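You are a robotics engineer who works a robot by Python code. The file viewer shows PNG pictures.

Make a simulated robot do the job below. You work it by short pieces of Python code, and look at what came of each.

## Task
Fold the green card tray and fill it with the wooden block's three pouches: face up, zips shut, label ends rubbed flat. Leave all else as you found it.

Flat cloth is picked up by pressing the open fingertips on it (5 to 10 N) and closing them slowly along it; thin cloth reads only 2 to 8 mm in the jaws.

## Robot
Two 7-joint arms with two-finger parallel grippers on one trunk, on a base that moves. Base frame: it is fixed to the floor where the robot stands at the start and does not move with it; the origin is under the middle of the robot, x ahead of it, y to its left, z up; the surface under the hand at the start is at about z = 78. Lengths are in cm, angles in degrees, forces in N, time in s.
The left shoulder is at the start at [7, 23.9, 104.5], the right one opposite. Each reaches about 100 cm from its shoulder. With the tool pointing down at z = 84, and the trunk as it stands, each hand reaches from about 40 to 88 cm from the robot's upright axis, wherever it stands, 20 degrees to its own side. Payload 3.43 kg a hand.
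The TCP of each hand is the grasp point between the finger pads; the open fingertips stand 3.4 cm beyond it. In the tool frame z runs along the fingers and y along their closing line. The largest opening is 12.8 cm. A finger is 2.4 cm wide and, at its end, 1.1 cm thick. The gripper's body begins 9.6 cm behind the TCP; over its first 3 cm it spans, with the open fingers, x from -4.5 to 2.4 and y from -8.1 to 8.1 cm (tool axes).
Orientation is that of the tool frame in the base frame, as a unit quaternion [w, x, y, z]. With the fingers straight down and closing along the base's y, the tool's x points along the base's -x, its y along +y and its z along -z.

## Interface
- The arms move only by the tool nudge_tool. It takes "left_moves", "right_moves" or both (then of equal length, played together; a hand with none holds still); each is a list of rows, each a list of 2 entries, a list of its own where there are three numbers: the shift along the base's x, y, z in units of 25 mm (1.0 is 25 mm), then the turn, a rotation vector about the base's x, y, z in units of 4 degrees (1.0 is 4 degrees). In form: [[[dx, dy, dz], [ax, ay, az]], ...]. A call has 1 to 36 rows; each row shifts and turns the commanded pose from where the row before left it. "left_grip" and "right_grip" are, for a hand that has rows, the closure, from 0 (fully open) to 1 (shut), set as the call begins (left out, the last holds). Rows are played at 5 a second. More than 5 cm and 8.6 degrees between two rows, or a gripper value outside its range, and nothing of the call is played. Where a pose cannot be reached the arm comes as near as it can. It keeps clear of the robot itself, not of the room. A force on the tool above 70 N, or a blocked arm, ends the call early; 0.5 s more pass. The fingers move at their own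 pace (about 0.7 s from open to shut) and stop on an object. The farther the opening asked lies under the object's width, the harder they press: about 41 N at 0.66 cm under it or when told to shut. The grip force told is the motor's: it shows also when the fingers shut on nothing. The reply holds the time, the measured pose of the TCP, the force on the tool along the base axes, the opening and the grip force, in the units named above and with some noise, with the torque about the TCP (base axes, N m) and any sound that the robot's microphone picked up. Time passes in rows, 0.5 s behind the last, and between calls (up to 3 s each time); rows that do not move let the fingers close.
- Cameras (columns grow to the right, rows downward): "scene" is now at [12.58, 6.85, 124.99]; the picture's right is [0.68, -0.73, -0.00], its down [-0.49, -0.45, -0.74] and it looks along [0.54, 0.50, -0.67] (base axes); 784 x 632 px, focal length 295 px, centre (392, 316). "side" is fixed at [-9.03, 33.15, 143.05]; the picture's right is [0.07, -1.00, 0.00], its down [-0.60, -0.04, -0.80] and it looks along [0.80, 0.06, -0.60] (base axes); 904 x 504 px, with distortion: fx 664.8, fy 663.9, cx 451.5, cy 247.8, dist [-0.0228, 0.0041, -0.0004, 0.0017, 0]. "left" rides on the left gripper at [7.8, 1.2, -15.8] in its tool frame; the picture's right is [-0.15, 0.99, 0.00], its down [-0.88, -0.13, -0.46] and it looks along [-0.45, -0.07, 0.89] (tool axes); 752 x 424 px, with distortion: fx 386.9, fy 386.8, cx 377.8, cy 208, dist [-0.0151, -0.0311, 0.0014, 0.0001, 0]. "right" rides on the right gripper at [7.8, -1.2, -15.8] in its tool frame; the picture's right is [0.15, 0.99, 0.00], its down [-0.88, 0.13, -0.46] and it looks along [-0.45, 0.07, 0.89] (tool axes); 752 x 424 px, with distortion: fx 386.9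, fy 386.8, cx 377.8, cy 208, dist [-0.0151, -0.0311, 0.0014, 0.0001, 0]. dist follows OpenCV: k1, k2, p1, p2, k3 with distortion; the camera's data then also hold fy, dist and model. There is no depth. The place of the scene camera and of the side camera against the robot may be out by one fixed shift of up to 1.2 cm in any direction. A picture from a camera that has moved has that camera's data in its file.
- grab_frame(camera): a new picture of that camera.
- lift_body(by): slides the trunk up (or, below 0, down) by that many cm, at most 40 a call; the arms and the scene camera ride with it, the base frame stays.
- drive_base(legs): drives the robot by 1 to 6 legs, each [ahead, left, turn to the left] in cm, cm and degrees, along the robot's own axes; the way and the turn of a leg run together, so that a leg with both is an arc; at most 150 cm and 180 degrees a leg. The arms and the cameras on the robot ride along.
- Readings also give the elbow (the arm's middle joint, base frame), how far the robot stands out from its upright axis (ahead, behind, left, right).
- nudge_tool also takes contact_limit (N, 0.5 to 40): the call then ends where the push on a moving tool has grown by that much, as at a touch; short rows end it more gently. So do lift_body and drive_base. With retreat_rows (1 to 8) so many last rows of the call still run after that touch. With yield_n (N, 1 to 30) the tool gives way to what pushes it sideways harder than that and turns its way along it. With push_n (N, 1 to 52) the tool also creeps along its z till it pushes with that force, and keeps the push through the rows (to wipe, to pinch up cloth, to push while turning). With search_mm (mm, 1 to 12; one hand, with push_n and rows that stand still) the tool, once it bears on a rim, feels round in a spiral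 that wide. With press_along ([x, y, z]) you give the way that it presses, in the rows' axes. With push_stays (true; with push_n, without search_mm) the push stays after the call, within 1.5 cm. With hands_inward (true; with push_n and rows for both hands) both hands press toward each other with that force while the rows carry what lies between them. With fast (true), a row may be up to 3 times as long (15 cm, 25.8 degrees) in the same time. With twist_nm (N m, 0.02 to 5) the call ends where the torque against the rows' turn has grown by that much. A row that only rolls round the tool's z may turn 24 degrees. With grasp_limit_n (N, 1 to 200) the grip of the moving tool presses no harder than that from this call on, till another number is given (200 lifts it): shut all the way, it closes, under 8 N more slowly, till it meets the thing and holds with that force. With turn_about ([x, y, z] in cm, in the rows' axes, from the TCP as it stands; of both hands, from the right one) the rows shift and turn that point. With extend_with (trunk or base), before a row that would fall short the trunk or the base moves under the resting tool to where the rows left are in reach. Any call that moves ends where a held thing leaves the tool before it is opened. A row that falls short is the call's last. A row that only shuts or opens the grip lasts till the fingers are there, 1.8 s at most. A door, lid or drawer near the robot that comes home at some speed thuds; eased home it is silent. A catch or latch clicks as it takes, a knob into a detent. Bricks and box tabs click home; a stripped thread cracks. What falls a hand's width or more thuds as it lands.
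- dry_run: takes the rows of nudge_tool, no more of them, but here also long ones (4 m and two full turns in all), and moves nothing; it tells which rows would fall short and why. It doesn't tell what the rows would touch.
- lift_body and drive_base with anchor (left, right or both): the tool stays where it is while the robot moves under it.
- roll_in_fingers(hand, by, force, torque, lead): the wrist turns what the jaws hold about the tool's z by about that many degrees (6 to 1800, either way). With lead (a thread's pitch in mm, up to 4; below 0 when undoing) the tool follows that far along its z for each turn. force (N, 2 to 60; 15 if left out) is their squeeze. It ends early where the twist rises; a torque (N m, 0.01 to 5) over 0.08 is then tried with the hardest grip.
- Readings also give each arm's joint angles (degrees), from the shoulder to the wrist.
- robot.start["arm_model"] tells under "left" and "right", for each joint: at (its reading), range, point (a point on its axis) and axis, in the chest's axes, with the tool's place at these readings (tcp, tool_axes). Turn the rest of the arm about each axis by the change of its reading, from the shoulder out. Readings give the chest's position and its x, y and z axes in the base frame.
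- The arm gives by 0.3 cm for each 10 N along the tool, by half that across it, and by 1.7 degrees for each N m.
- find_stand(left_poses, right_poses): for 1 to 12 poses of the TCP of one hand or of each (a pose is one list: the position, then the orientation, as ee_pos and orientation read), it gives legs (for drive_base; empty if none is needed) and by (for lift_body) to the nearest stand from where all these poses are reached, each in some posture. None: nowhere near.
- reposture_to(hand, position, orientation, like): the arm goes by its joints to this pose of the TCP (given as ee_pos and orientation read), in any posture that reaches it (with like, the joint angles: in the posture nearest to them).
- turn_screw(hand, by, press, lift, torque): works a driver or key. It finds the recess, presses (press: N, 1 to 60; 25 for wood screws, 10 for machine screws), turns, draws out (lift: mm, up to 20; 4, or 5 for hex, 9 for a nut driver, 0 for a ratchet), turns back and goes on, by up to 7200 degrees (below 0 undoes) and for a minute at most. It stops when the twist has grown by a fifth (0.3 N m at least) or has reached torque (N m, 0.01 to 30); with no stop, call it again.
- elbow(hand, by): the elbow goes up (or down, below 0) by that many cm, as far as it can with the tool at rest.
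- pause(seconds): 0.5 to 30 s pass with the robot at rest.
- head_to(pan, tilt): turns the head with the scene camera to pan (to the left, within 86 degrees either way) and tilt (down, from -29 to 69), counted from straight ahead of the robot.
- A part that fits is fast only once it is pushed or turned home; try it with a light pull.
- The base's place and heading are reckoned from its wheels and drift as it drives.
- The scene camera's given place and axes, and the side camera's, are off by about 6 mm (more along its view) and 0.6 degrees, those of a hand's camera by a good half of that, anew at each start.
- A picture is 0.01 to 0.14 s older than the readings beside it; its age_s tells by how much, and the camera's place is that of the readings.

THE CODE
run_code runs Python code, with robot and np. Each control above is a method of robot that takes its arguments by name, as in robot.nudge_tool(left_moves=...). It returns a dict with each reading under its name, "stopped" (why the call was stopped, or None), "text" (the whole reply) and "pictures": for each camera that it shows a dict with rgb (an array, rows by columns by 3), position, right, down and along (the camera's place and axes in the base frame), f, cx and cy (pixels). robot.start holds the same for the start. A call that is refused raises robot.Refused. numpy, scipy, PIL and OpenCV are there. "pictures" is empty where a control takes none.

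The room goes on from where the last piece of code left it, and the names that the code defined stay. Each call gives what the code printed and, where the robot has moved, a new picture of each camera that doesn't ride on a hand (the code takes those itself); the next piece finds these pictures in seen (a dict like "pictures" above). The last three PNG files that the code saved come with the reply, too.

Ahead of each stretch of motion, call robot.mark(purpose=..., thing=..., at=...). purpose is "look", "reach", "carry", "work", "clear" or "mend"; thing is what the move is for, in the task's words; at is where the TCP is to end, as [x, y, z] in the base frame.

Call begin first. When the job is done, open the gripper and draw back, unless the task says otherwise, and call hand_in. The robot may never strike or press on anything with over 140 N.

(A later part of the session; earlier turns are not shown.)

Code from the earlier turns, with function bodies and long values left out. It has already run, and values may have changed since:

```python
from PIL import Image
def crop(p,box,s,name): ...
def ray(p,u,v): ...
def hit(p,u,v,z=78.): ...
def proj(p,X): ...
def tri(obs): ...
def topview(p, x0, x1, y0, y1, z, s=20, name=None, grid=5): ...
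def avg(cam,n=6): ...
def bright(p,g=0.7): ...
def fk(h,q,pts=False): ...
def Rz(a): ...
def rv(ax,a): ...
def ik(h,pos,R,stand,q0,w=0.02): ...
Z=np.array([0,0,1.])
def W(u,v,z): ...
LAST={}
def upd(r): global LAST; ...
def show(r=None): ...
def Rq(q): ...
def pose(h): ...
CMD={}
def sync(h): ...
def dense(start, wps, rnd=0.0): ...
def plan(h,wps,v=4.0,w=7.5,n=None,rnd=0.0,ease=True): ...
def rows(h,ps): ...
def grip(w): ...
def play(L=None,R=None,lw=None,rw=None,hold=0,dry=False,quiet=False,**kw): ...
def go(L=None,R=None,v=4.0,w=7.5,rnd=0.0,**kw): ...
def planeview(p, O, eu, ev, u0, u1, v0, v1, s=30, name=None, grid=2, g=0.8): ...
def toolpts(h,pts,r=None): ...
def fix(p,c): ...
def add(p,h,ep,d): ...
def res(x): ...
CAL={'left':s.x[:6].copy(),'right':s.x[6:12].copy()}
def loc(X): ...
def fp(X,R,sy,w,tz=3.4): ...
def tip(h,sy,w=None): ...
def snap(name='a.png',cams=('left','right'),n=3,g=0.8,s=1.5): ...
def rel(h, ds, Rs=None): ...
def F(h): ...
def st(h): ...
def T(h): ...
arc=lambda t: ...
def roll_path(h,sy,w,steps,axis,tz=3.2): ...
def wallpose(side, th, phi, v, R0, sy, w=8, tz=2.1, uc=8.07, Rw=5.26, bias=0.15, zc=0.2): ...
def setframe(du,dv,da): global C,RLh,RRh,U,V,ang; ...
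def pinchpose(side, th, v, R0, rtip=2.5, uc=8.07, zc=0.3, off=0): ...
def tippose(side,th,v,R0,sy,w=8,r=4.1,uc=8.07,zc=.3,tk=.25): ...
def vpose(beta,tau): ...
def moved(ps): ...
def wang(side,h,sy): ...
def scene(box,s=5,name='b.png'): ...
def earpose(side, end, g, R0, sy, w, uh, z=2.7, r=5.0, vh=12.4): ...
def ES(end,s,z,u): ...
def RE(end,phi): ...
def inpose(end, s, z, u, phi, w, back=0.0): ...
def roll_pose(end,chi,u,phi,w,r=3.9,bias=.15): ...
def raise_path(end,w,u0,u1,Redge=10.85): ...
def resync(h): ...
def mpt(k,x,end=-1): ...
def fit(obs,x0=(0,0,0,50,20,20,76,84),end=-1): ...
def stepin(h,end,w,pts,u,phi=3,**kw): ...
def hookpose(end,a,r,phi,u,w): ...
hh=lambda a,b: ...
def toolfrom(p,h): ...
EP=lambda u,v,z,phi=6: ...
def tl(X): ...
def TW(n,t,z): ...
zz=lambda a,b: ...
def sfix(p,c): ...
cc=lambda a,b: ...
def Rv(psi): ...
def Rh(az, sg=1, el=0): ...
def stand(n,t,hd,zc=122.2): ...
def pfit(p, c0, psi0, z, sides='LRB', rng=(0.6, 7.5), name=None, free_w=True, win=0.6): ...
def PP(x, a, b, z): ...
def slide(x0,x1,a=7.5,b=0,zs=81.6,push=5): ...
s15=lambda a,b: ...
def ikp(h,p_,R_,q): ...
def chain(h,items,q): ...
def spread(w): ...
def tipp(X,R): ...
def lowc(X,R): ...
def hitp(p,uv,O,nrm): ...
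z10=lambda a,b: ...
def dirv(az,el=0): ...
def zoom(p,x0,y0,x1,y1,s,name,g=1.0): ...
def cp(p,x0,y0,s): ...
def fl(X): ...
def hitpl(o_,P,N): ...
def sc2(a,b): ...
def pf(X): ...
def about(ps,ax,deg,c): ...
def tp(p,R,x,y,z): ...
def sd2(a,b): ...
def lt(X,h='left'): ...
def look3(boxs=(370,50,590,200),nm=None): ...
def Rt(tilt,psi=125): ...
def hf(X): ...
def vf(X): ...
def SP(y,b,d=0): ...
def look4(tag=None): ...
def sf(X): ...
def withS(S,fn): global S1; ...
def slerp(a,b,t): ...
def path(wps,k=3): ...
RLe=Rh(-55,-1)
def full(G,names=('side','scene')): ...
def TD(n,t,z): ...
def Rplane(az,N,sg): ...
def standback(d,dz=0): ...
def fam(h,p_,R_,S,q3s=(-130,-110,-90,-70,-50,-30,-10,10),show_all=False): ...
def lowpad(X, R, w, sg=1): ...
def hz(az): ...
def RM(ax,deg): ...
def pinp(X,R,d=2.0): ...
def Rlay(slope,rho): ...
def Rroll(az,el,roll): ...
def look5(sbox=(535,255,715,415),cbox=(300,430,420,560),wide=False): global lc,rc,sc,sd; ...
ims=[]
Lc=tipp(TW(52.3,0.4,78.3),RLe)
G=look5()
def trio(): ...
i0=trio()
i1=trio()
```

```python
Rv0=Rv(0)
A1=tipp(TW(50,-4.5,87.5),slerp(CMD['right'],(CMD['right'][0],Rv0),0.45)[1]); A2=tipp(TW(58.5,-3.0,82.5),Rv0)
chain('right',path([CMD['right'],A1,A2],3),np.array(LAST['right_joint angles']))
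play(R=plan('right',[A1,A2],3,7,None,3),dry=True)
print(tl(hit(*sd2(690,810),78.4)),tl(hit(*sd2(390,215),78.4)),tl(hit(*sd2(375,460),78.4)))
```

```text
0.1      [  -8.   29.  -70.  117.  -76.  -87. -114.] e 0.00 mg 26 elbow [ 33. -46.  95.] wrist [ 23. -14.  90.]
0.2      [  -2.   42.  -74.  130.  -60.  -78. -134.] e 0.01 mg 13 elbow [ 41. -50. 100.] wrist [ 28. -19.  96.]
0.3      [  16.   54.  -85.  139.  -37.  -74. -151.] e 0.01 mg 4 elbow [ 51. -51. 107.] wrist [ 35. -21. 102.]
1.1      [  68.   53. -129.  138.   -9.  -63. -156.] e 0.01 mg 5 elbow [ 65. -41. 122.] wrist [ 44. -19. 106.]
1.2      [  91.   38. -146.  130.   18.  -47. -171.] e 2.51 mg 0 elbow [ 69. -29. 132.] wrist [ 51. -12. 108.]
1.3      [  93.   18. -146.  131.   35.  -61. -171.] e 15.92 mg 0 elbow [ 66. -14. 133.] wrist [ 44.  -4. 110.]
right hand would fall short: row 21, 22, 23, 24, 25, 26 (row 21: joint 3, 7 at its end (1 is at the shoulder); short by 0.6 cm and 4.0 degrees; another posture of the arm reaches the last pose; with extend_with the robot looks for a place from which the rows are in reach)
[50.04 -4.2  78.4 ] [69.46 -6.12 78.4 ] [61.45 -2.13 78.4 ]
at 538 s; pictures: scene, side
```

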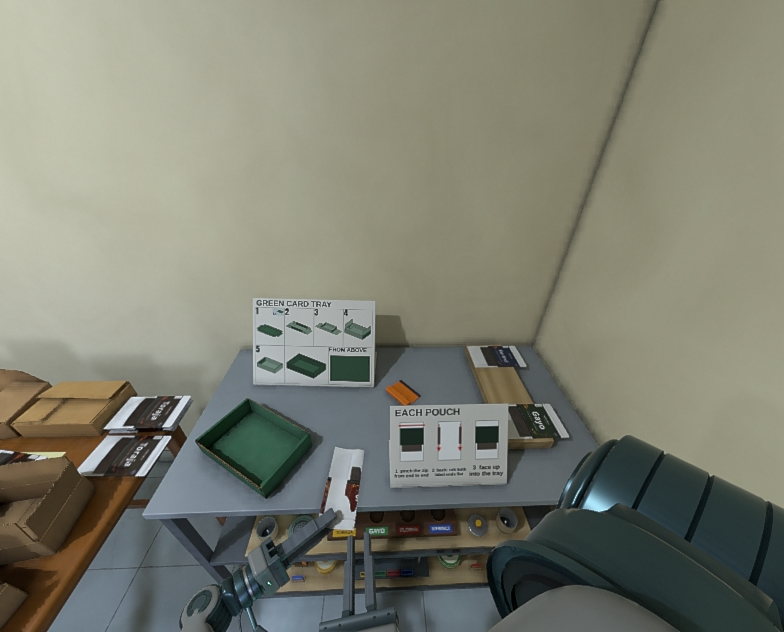

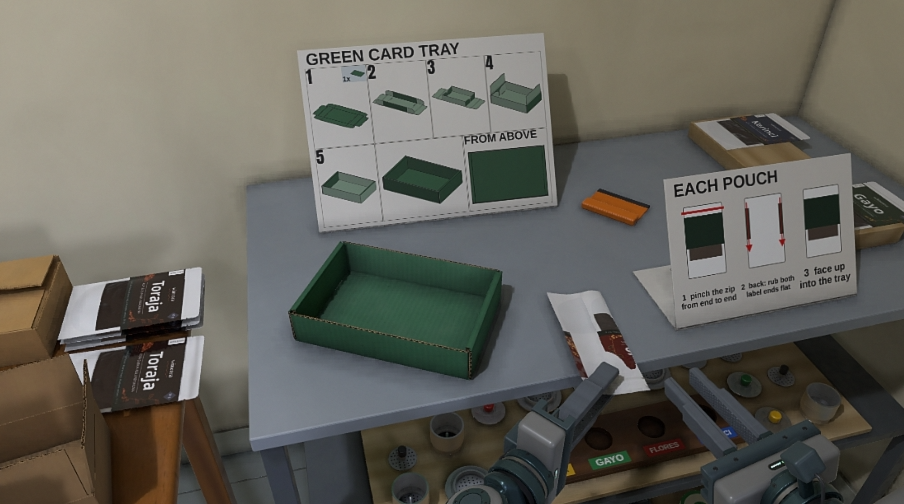

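```python
Rv0=Rv(180-5.5)
A1=tipp(TW(51.5,-4.5,86.5),slerp(CMD['right'],(CMD['right'][0],Rv0),0.45)[1]); A2=tipp(TW(58.5,-3.3,82.5),Rv0)
chain('right',path([CMD['right'],A1,A2],3),np.array(LAST['right_joint angles']))
ps=plan('right',[A1,A2],3,7,None,3); t_=robot.dry_run(right_moves=rows('right',ps))['text']; print(t_)
if t_.startswith('every'):
    robot.mark(purpose='mend',thing='Flores pouch, reach over its folded flap',at=list(map(float,A2[0])))
    r=play(R=ps,rw=4.4); G=look5()
    G['right']=fix(avg('right',3),CAL['right']); zoom(G['right'],230,0,520,330,4,'c.png',0.9)
```

```text
0.1      [ -12.   15.  -57.  116.  -72.  -94. -104.] e 0.00 mg 20 elbow [ 25. -39.  92.] wrist [23. -6. 93.]
0.2      [ -13.   11.  -47.  126.  -59.  -94. -116.] e 0.00 mg 17 elbow [ 23. -37.  92.] wrist [ 27.  -5. 100.]
0.3      [ -14.    0.  -32.  132.  -48.  -94. -134.] e 0.01 mg 11 elbow [ 18. -31.  92.] wrist [ 32.  -4. 106.]
1.1      [  -8.   -8.  -17.  131.  -34. -102. -146.] e 0.01 mg 12 elbow [ 20. -24.  92.] wrist [ 40.  -3. 108.]
1.2      [   2.  -11.   -3.  125.  -24. -114. -152.] e 0.02 mg 0 elbow [ 25. -18.  92.] wrist [ 49.  -3. 110.]
1.3      [  13.  -22.   18.  113.  -28. -114. -167.] e 2.05 mg 0 elbow [27. -9. 96.] wrist [ 58.  -3. 108.]
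right hand would fall short: row 11, 12, 13 (row 11: the arm would meet the robot's body; short by 1.0 cm and 4.0 degrees; another posture of the arm reaches the last pose; with extend_with the robot looks for a place from which the rows are in reach)
at 538 s; pictures: scene, side
```

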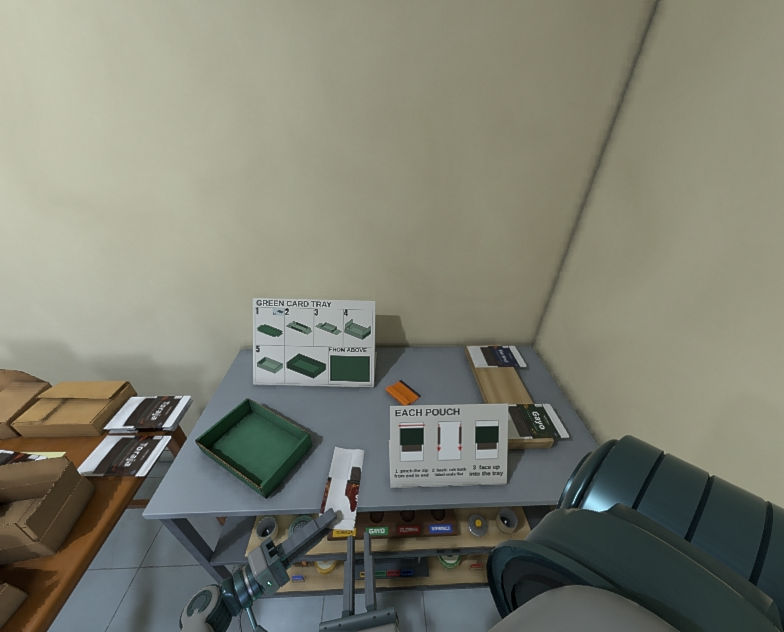

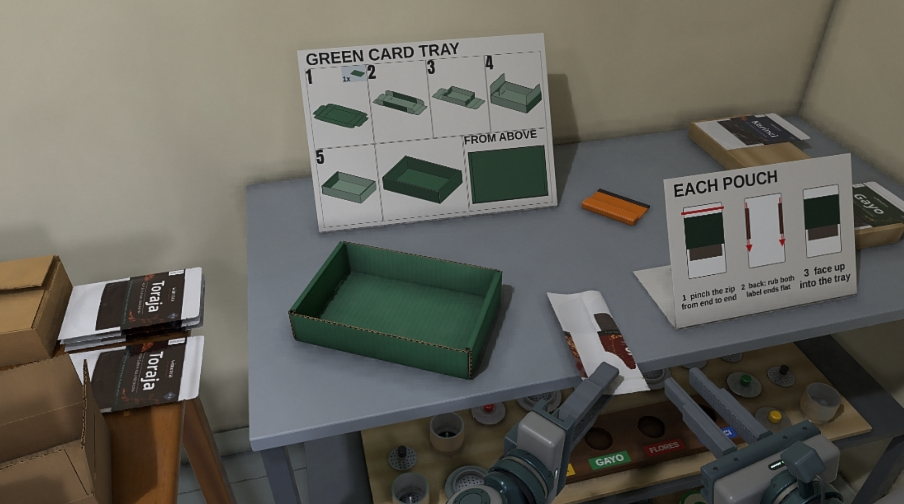

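```python
for az,el,roll in ((50,40,90),(45,45,70),(60,35,110)):
    A1=tipp(TW(52,-6,86.5),Rroll(az,el,roll))
    print(az,el,roll); chain('right',path([CMD['right'],A1,A2],2),np.array(LAST['right_joint angles']))
    ps=plan('right',[A1,A2],3,7,None,3); print(len(ps),robot.dry_run(right_moves=rows('right',ps))['text'])
```

```text
50 40 90
0.1      [  -7.   35.  -67.  128.  -57.  -84. -105.] e 0.01 mg 15 elbow [ 36. -48.  97.] wrist [ 27. -16.  96.]
0.2      [   6.   57.  -66.  140.  -21.  -66. -109.] e 0.01 mg 3 elbow [ 48. -54. 108.] wrist [ 39. -22. 104.]
1.1      [  18.   45.  -55.  135.   17.  -92. -101.] e 0.01 mg 8 elbow [ 52. -45. 104.] wrist [ 46. -12. 109.]
1.2      [ 39.  42. -62. 114.  53. -95. -79.] e 0.00 mg 19 elbow [ 59. -37. 109.] wrist [ 59.  -3. 110.]
18 every row is in reach
45 45 70
0.1      [  -5.   35.  -68.  129.  -56.  -87. -115.] e 0.01 mg 14 elbow [ 37. -47.  97.] wrist [ 27. -15.  96.]
0.2      [  10.   54.  -67.  142.  -14.  -76. -129.] e 0.01 mg 1 elbow [ 49. -51. 107.] wrist [ 38. -19. 106.]
1.1      [  29.   46.  -67.  134.   21.  -95. -100.] e 0.01 mg 9 elbow [ 56. -42. 106.] wrist [ 46. -10. 109.]
1.2      [ 40.  42. -63. 114.  54. -94. -78.] e 0.00 mg 20 elbow [ 60. -37. 109.] wrist [ 59.  -3. 110.]
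20 every row is in reach
60 35 110
0.1      [ -7.  38. -66. 129. -57. -80. -96.] e 0.01 mg 14 elbow [ 37. -50.  98.] wrist [ 28. -17.  96.]
0.2      [  3.  62. -65. 136. -27. -48. -88.] e 0.01 mg 7 elbow [ 49. -57. 111.] wrist [ 41. -25. 102.]
1.1      [ 22.  51. -62. 135.  19. -80. -89.] e 0.01 mg 8 elbow [ 54. -47. 108.] wrist [ 47. -14. 108.]
1.2      [ 40.  42. -63. 114.  54. -94. -78.] e 0.00 mg 20 elbow [ 60. -37. 109.] wrist [ 59.  -3. 110.]
19 every row is in reach
at 538 s; pictures: scene, side
```

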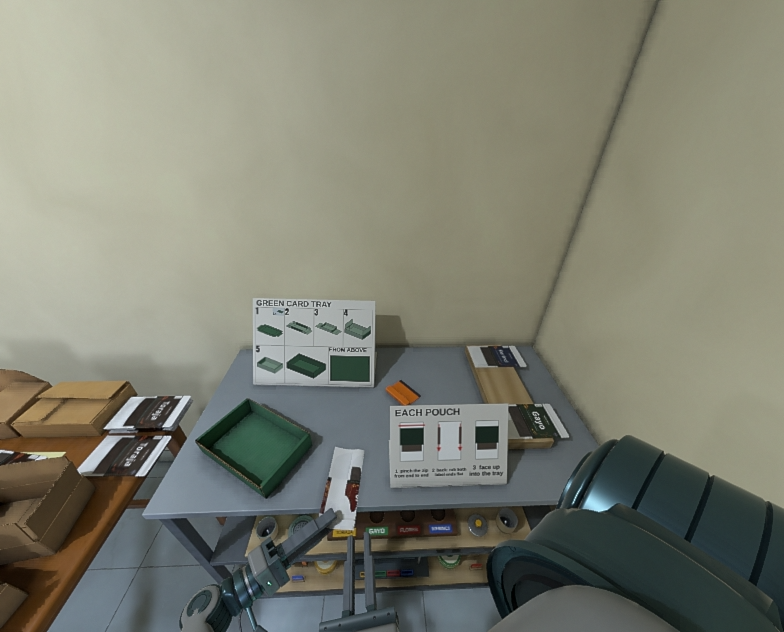

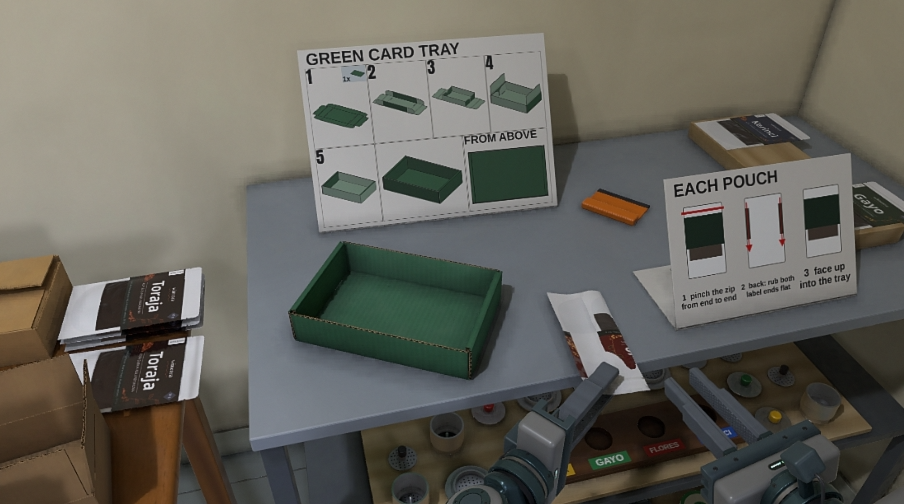

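```python
A1=tipp(TW(52,-6,86.5),Rroll(52,39,95))
robot.mark(purpose='mend',thing='Flores pouch, reach over its folded flap',at=list(map(float,A2[0])))
r=go(R=[A1,A2],v=3,w=7,rnd=3,rw=4.4); print(tl(r['right_elbow'])); G=look5()
G['right']=fix(avg('right',3),CAL['right']); zoom(G['right'],230,0,520,330,4,'c.png',0.9)
```

```text
t 542.3 stopped None
  left [46.9, 18.42, 78.37] [-0.317, 0.316, -0.632, 0.633] F [0.1, -0.5, -0.1] T [0.01, 0.0, 0.02] w 2.96 g 0.0 q [  9.   4. -31.  65. 108. -64. -21.] el [ 0. 19. 92.]
  right [56.72, 14.84, 85.77] [-0.001, 0.995, 0.105, -0.002] F [-0.3, -0.1, 0.0] T [0.01, 0.01, 0.04] w 4.47 g 0.1 q [  28.   36.  -46.  115.   46. -104.  -87.] el [ 63. -18. 103.]
  > right joints allow a turn about the tool's z of: [270.0, -100.0]
  > stops so far: 1, the hardest at 103 N
[ 54.65 -36.55 103.3 ]
at 542 s; pictures: scene, side, b.png, a.png, c.png
```

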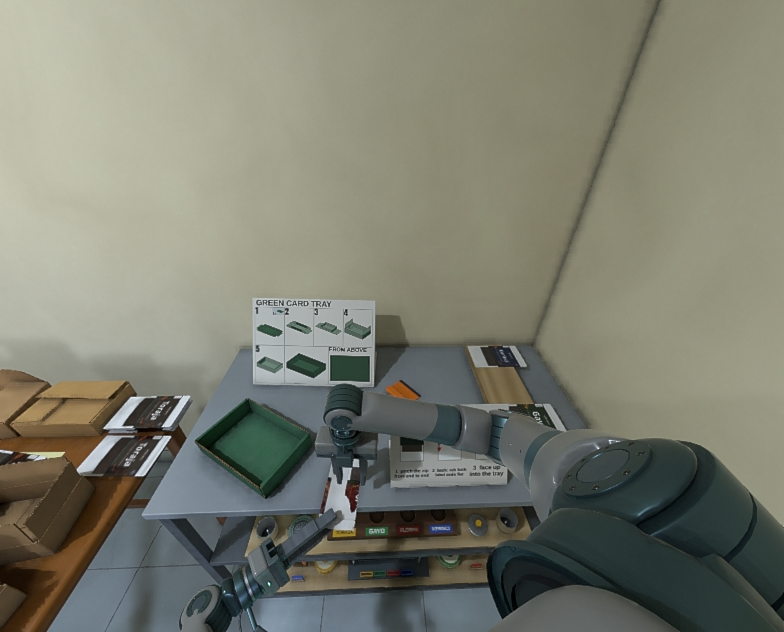

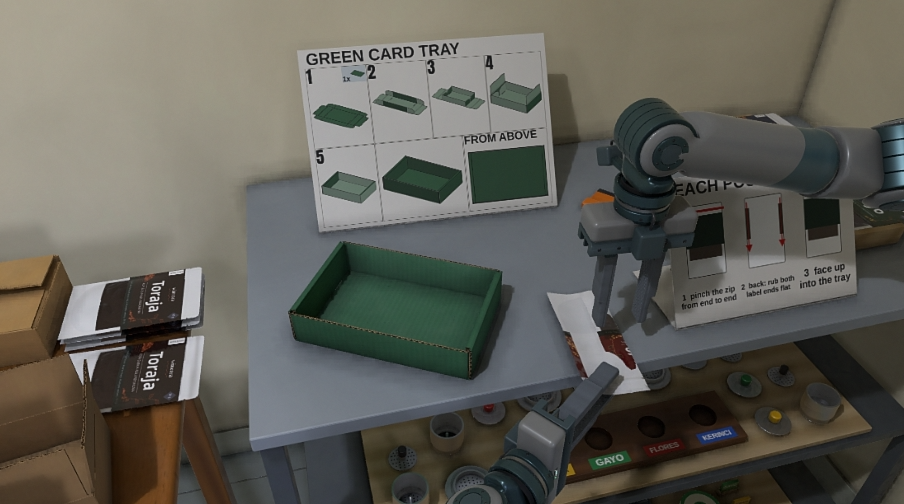

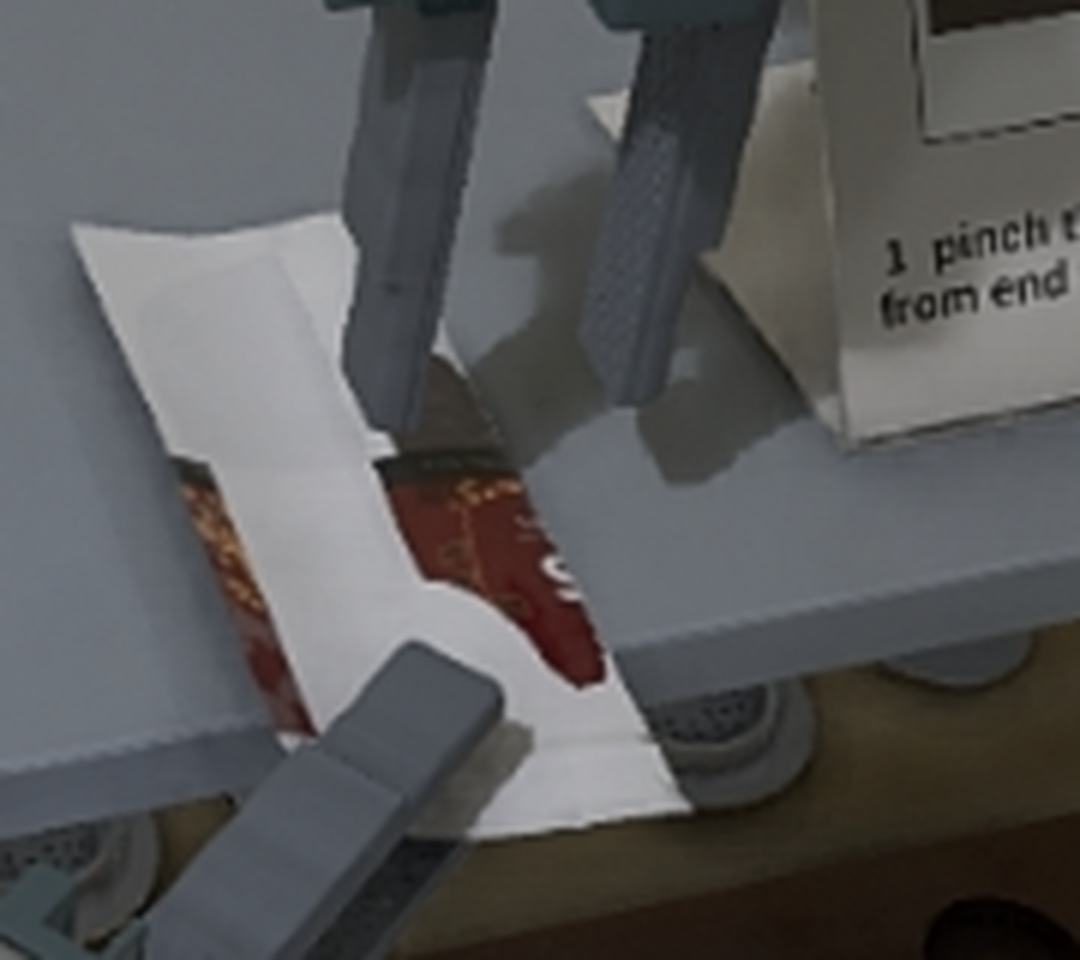

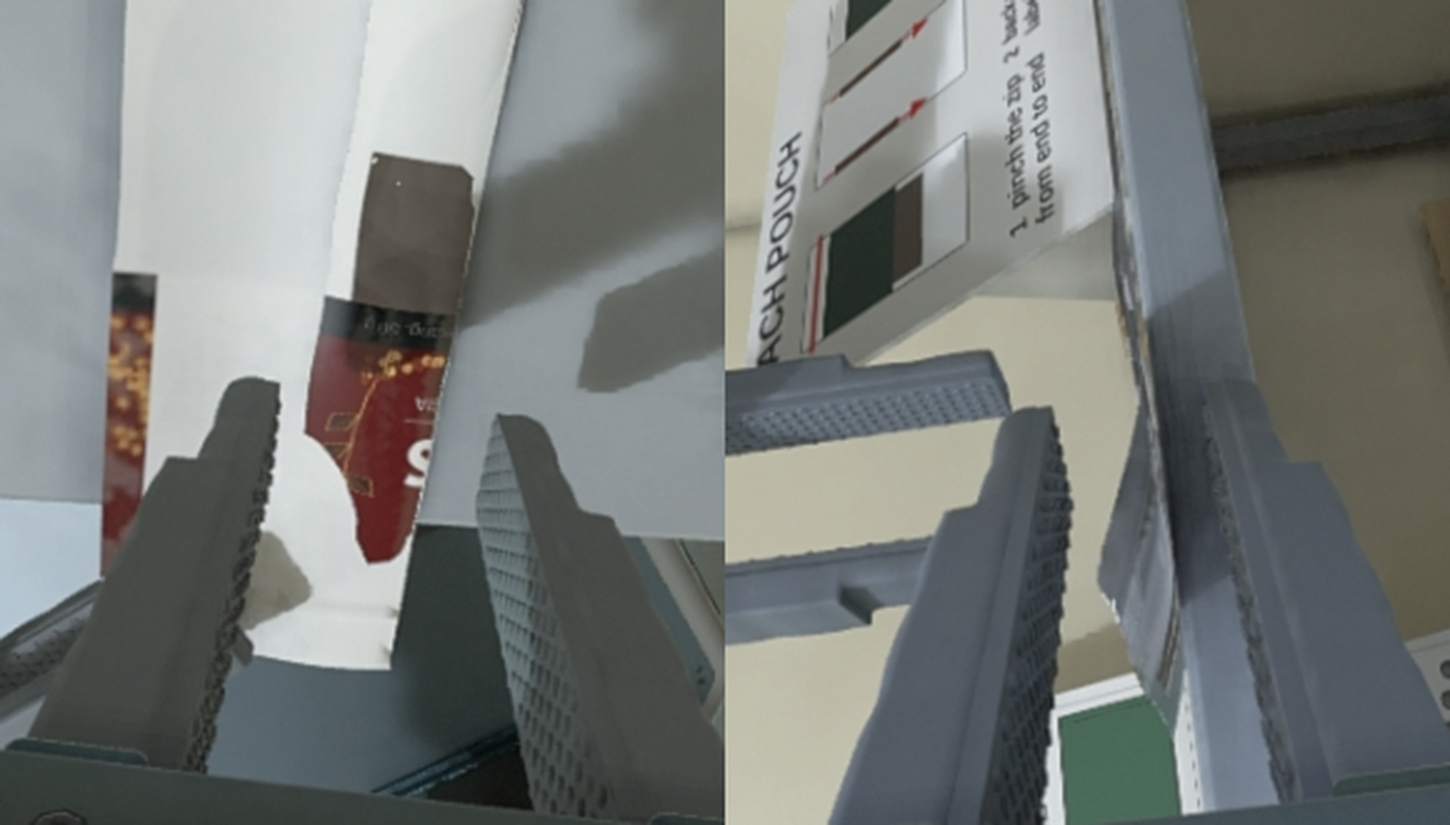

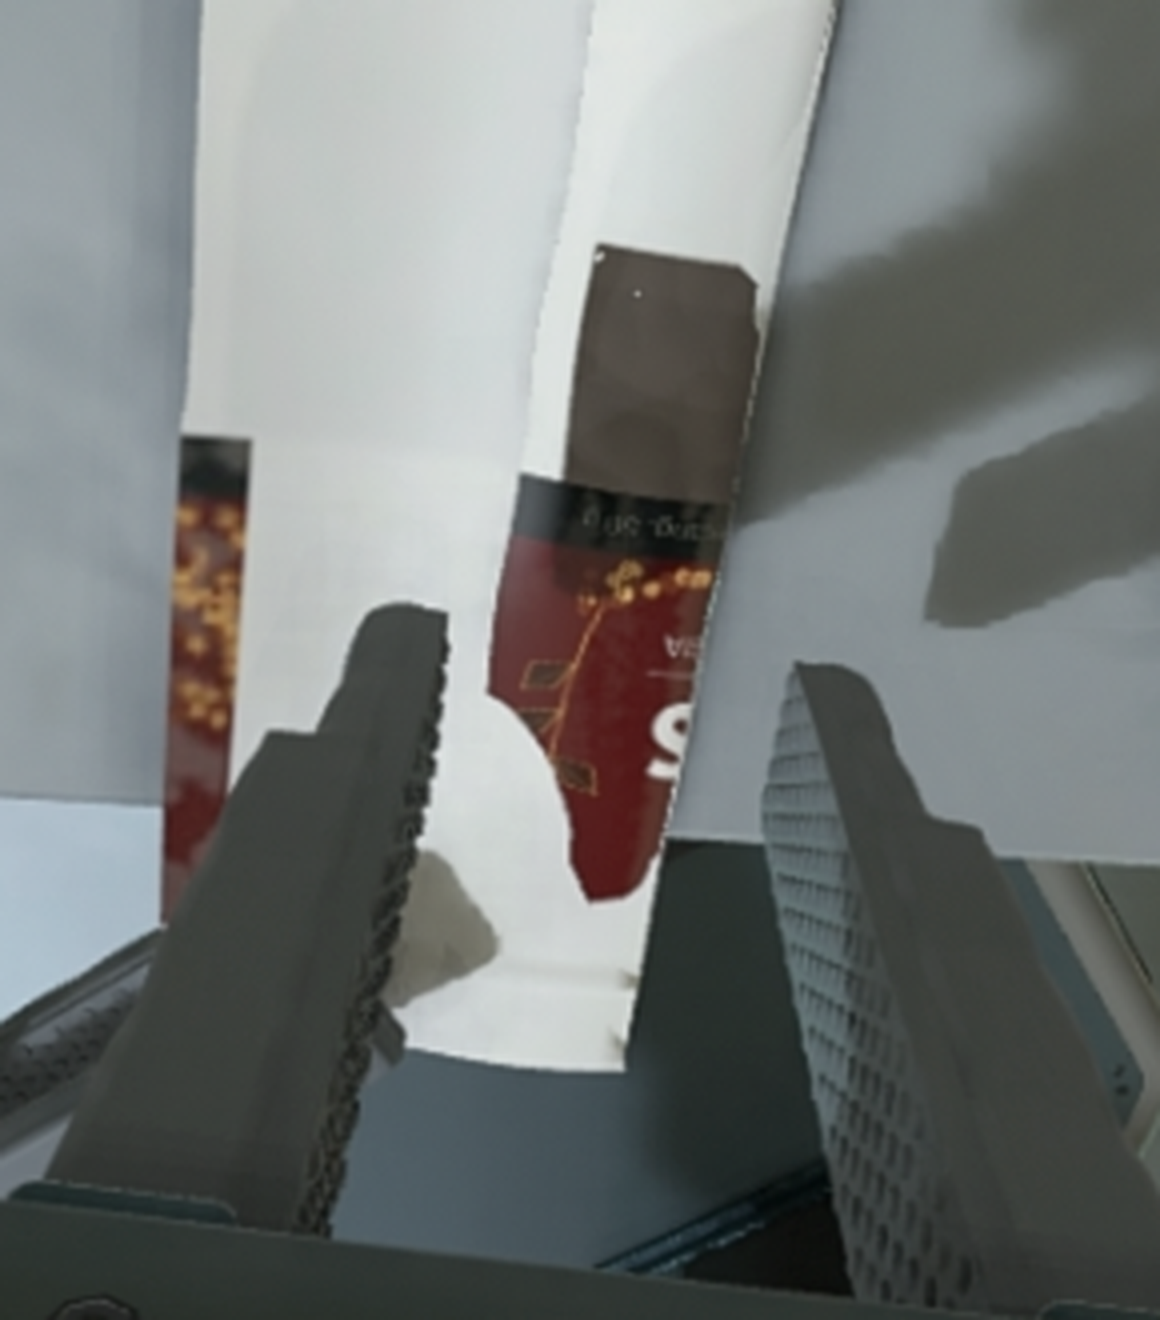

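```python
eN,eT=hz(0),hz(90)
def pv(p,z=78.3,box=(47,70,-11,6),s=45,name='a.png',grid=1,g=0.9): return planeview(p,TW(0,0,z),eN,eT,*box,s=s,name=name,grid=grid,g=g)
pv(G['right'])
c4=cp(G['right'],230,0,4)
for nm,xy,z in [('E10.8',(522,473),78.4),('E6',(488,690),78.3),('E17',(595,5),78.4),('F10.8',(735,505),78.3),('F4.4',(668,840),78.3),('F0',(627,1072),78.3),('F17',(837,5),78.3),('edgeL',(5,797),78.05),('edgeR',(1150,865),78.05),('edgeM',(700,841),78.05),('B10.8',(181,437),79.2)]:
    print(nm,tl(hit(*c4(*xy),z)))
print(tl(tip('right',1)),tl(tip('right',-1)))
```

```text
E10.8 [60.65 -1.9  78.4 ]
E6 [57.04 -1.44 78.3 ]
E17 [67.05 -2.72 78.4 ]
F10.8 [60.29 -5.19 78.3 ]
F4.4 [54.44 -4.55 78.3 ]
F0 [49.57 -4.13 78.3 ]
F17 [67.21 -5.97 78.3 ]
edgeL [54.56  6.85 78.05]
edgeR [ 54.26 -12.98  78.05]
edgeM [54.32 -5.12 78.05]
B10.8 [61.15  3.05 79.2 ]
[58.31 -5.42 82.36] [58.75 -0.98 82.38]
at 542 s; pictures: a.png
```

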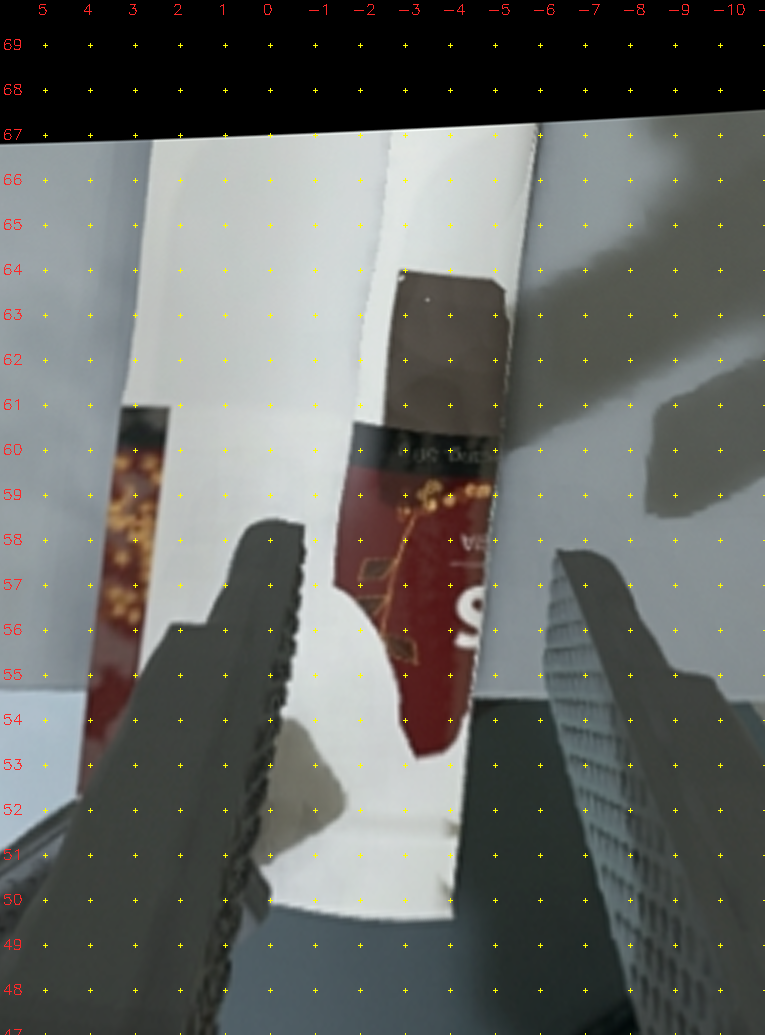

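```python
ax=hz(-5.5)
Rt=RM(ax,1.5)@Rv0
B0=tipp(TW(58.5,-3.42,79.0),Rt); B1=tipp(TW(58.5,-3.42,77.6),Rt)
print(tl(B1[0]+Rt@[0,2.2,3.4]),tl(B1[0]+Rt@[0,-2.2,3.4]))
robot.mark(purpose='mend',thing='Flores pouch, raise its folded flap',at=list(map(float,B1[0]+Z*0.6)))
r=go(R=[B0],v=1.5,quiet=True)
r=go(R=[B1],v=0.12,contact_limit=2.5)
r=upd(robot.pause(seconds=0.5)); print(tl(r['right_contact_force']),tl(r['right_torque']),tl(tip('right',1)),tl(tip('right',-1)))
G=look5()
```

```text
[58.29 -5.61 77.54] [58.71 -1.23 77.66]
t 546.2 stopped stopped in row 10 (right hand): the force on the tool changed by as much as was asked; the commanded pose now lies on the row's line, as far along as the tool got
  left [47.09, 18.38, 78.5] [-0.317, 0.315, -0.631, 0.634] F [0.2, -0.2, 0.1] T [0.01, -0.01, 0.02] w 2.96 g 0.0 q [  9.   4. -30.  65. 108. -64. -21.] el [ 0. 19. 92.]
  right [56.76, 14.57, 81.49] [-0.014, 0.994, 0.106, -0.002] F [0.1, -1.0, 0.9] T [0.04, 0.0, 0.02] w 4.47 g 0.0 q [ 24.  36. -47. 111.  43. -97. -89.] el [ 62. -20. 103.]
  > right joints allow a turn about the tool's z of: [290.0, -100.0]
  > stops so far: 1, the hardest at 103 N
  > stopped in row 10 (right hand): the force on the tool changed by as much as was asked; the commanded pose now lies on the row's line, as far along as the tool got
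[ 0.73 -0.34  0.3 ] [ 0.04 -0.   -0.02] [58.29 -5.62 78.03] [58.73 -1.17 78.15]
at 548 s; pictures: scene, side, b.png, c.png, a.png
```

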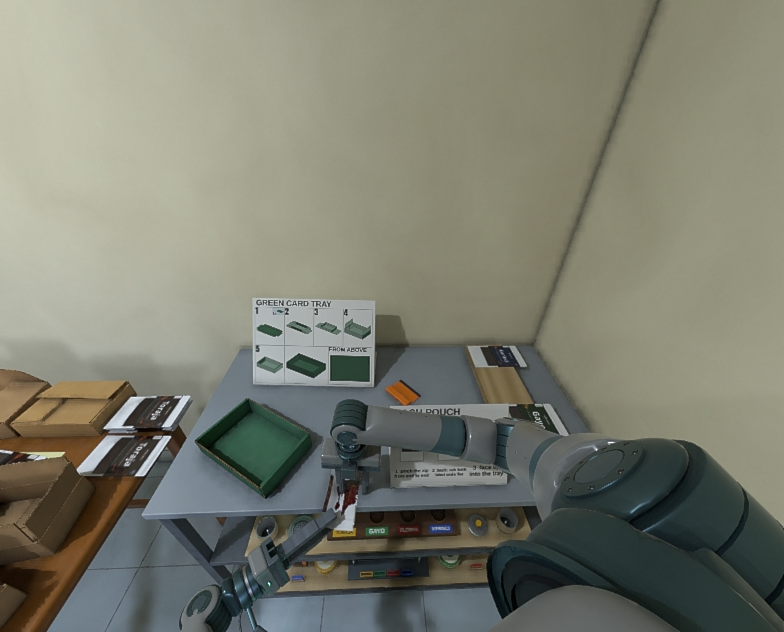

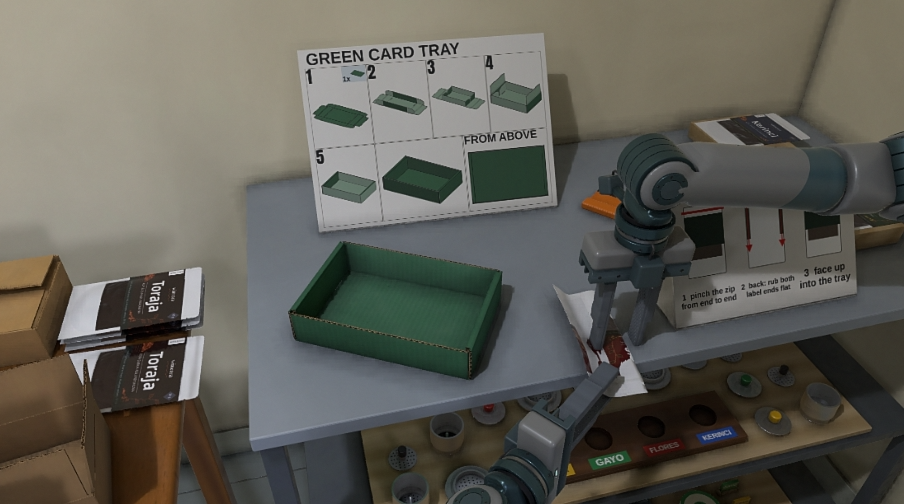

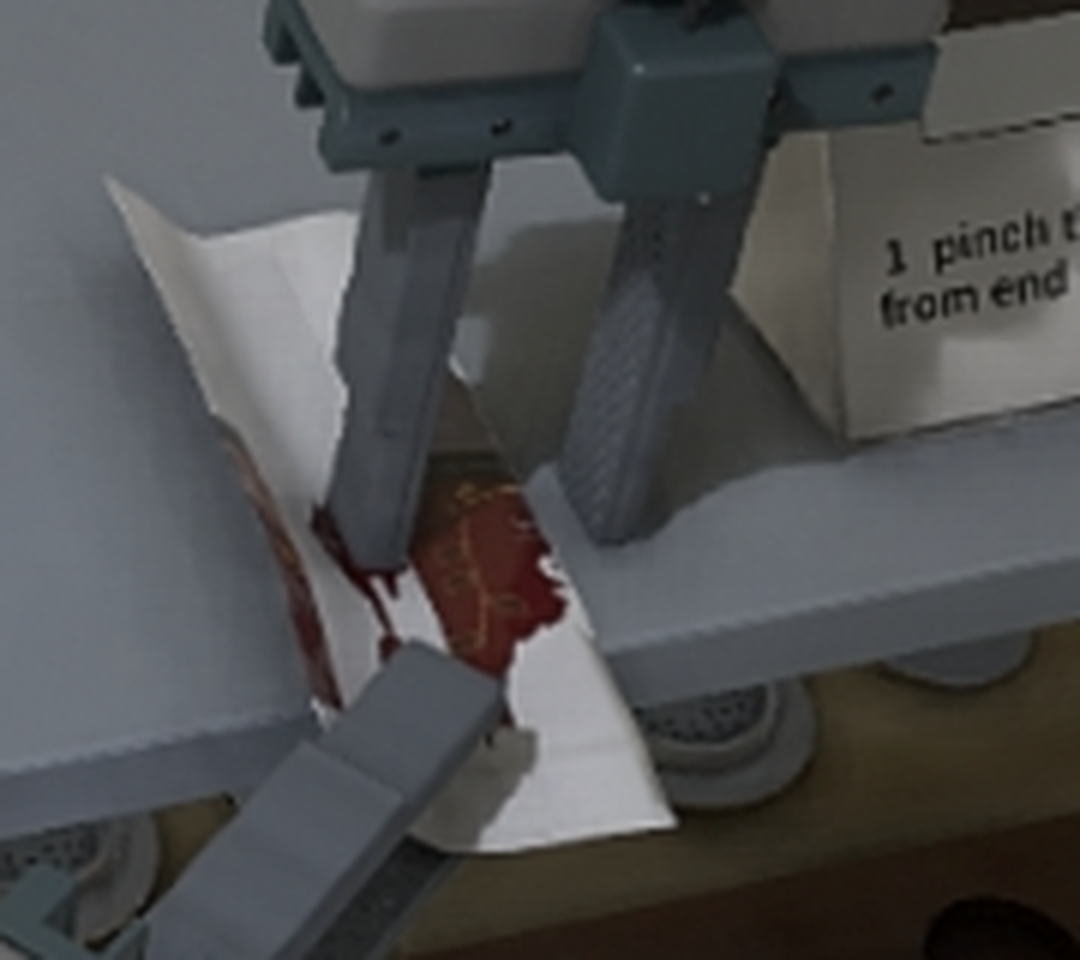

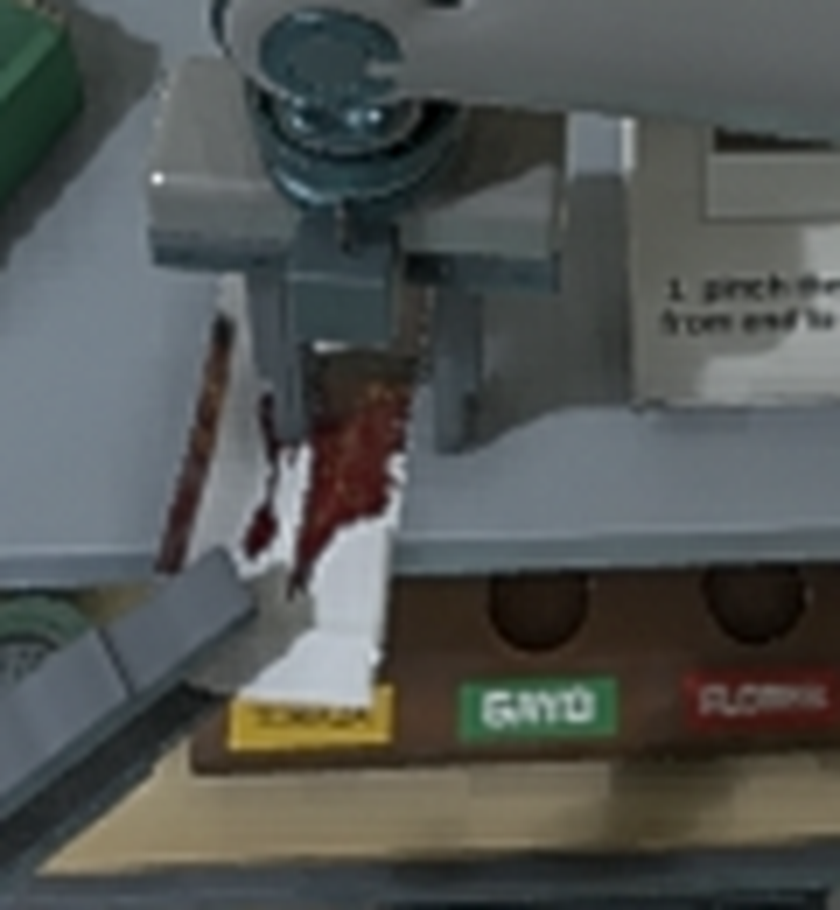

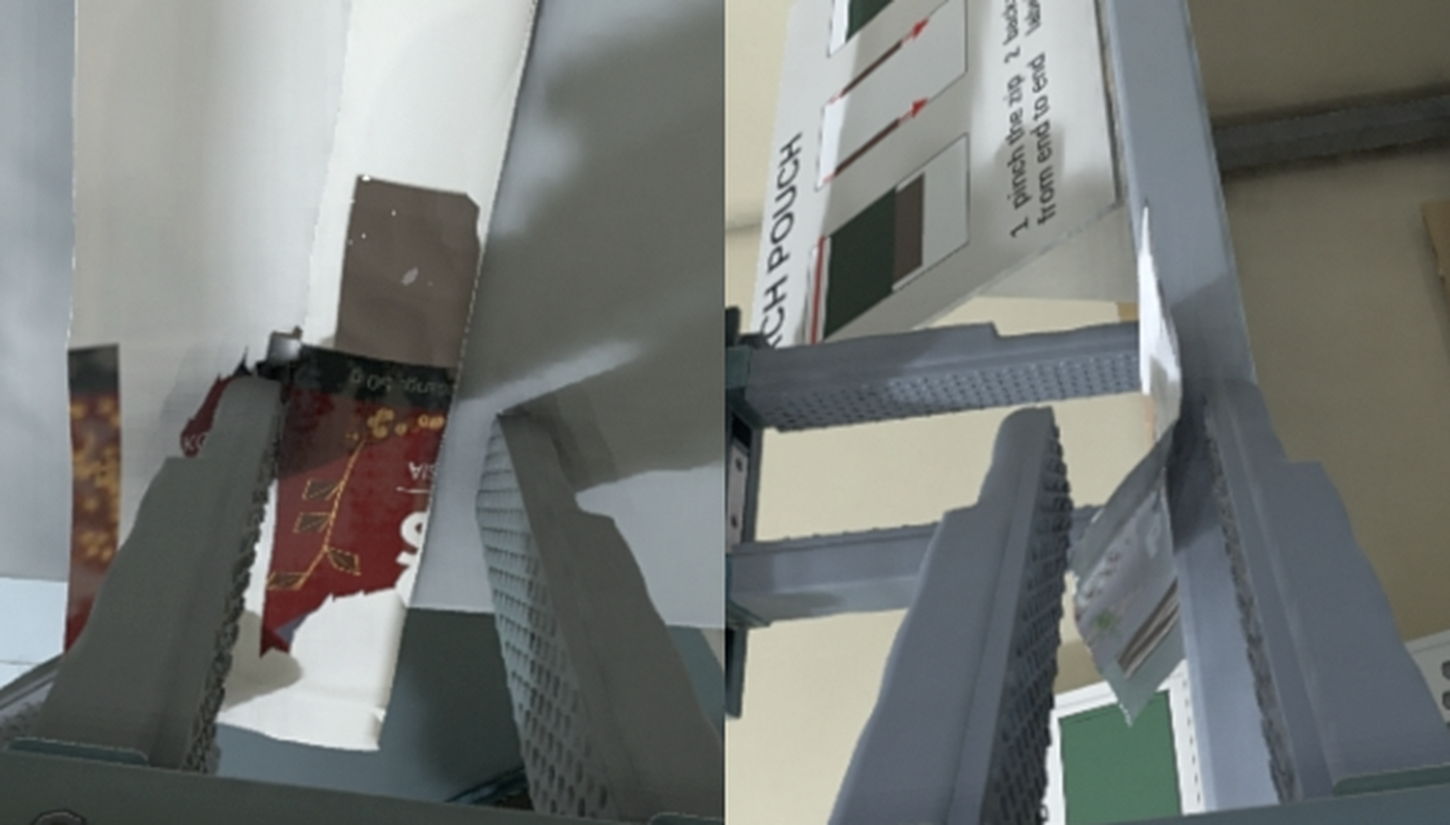

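```python
for w_ in (4.0,3.6,3.15):
    r=play(R=[CMD['right']]*2,rw=w_,quiet=True); print(r['right_gripper_width'],r['right_grip_force'],tl(r['right_contact_force']))
G=look5()
```

```text
3.92 0.2 [0.09 0.29 0.3 ]
3.43 0.7 [-0.45  0.56  0.7 ]
3.1 0.5 [-0.26  0.82  0.1 ]
at 552 s; pictures: scene, side, b.png, c.png, a.png
```

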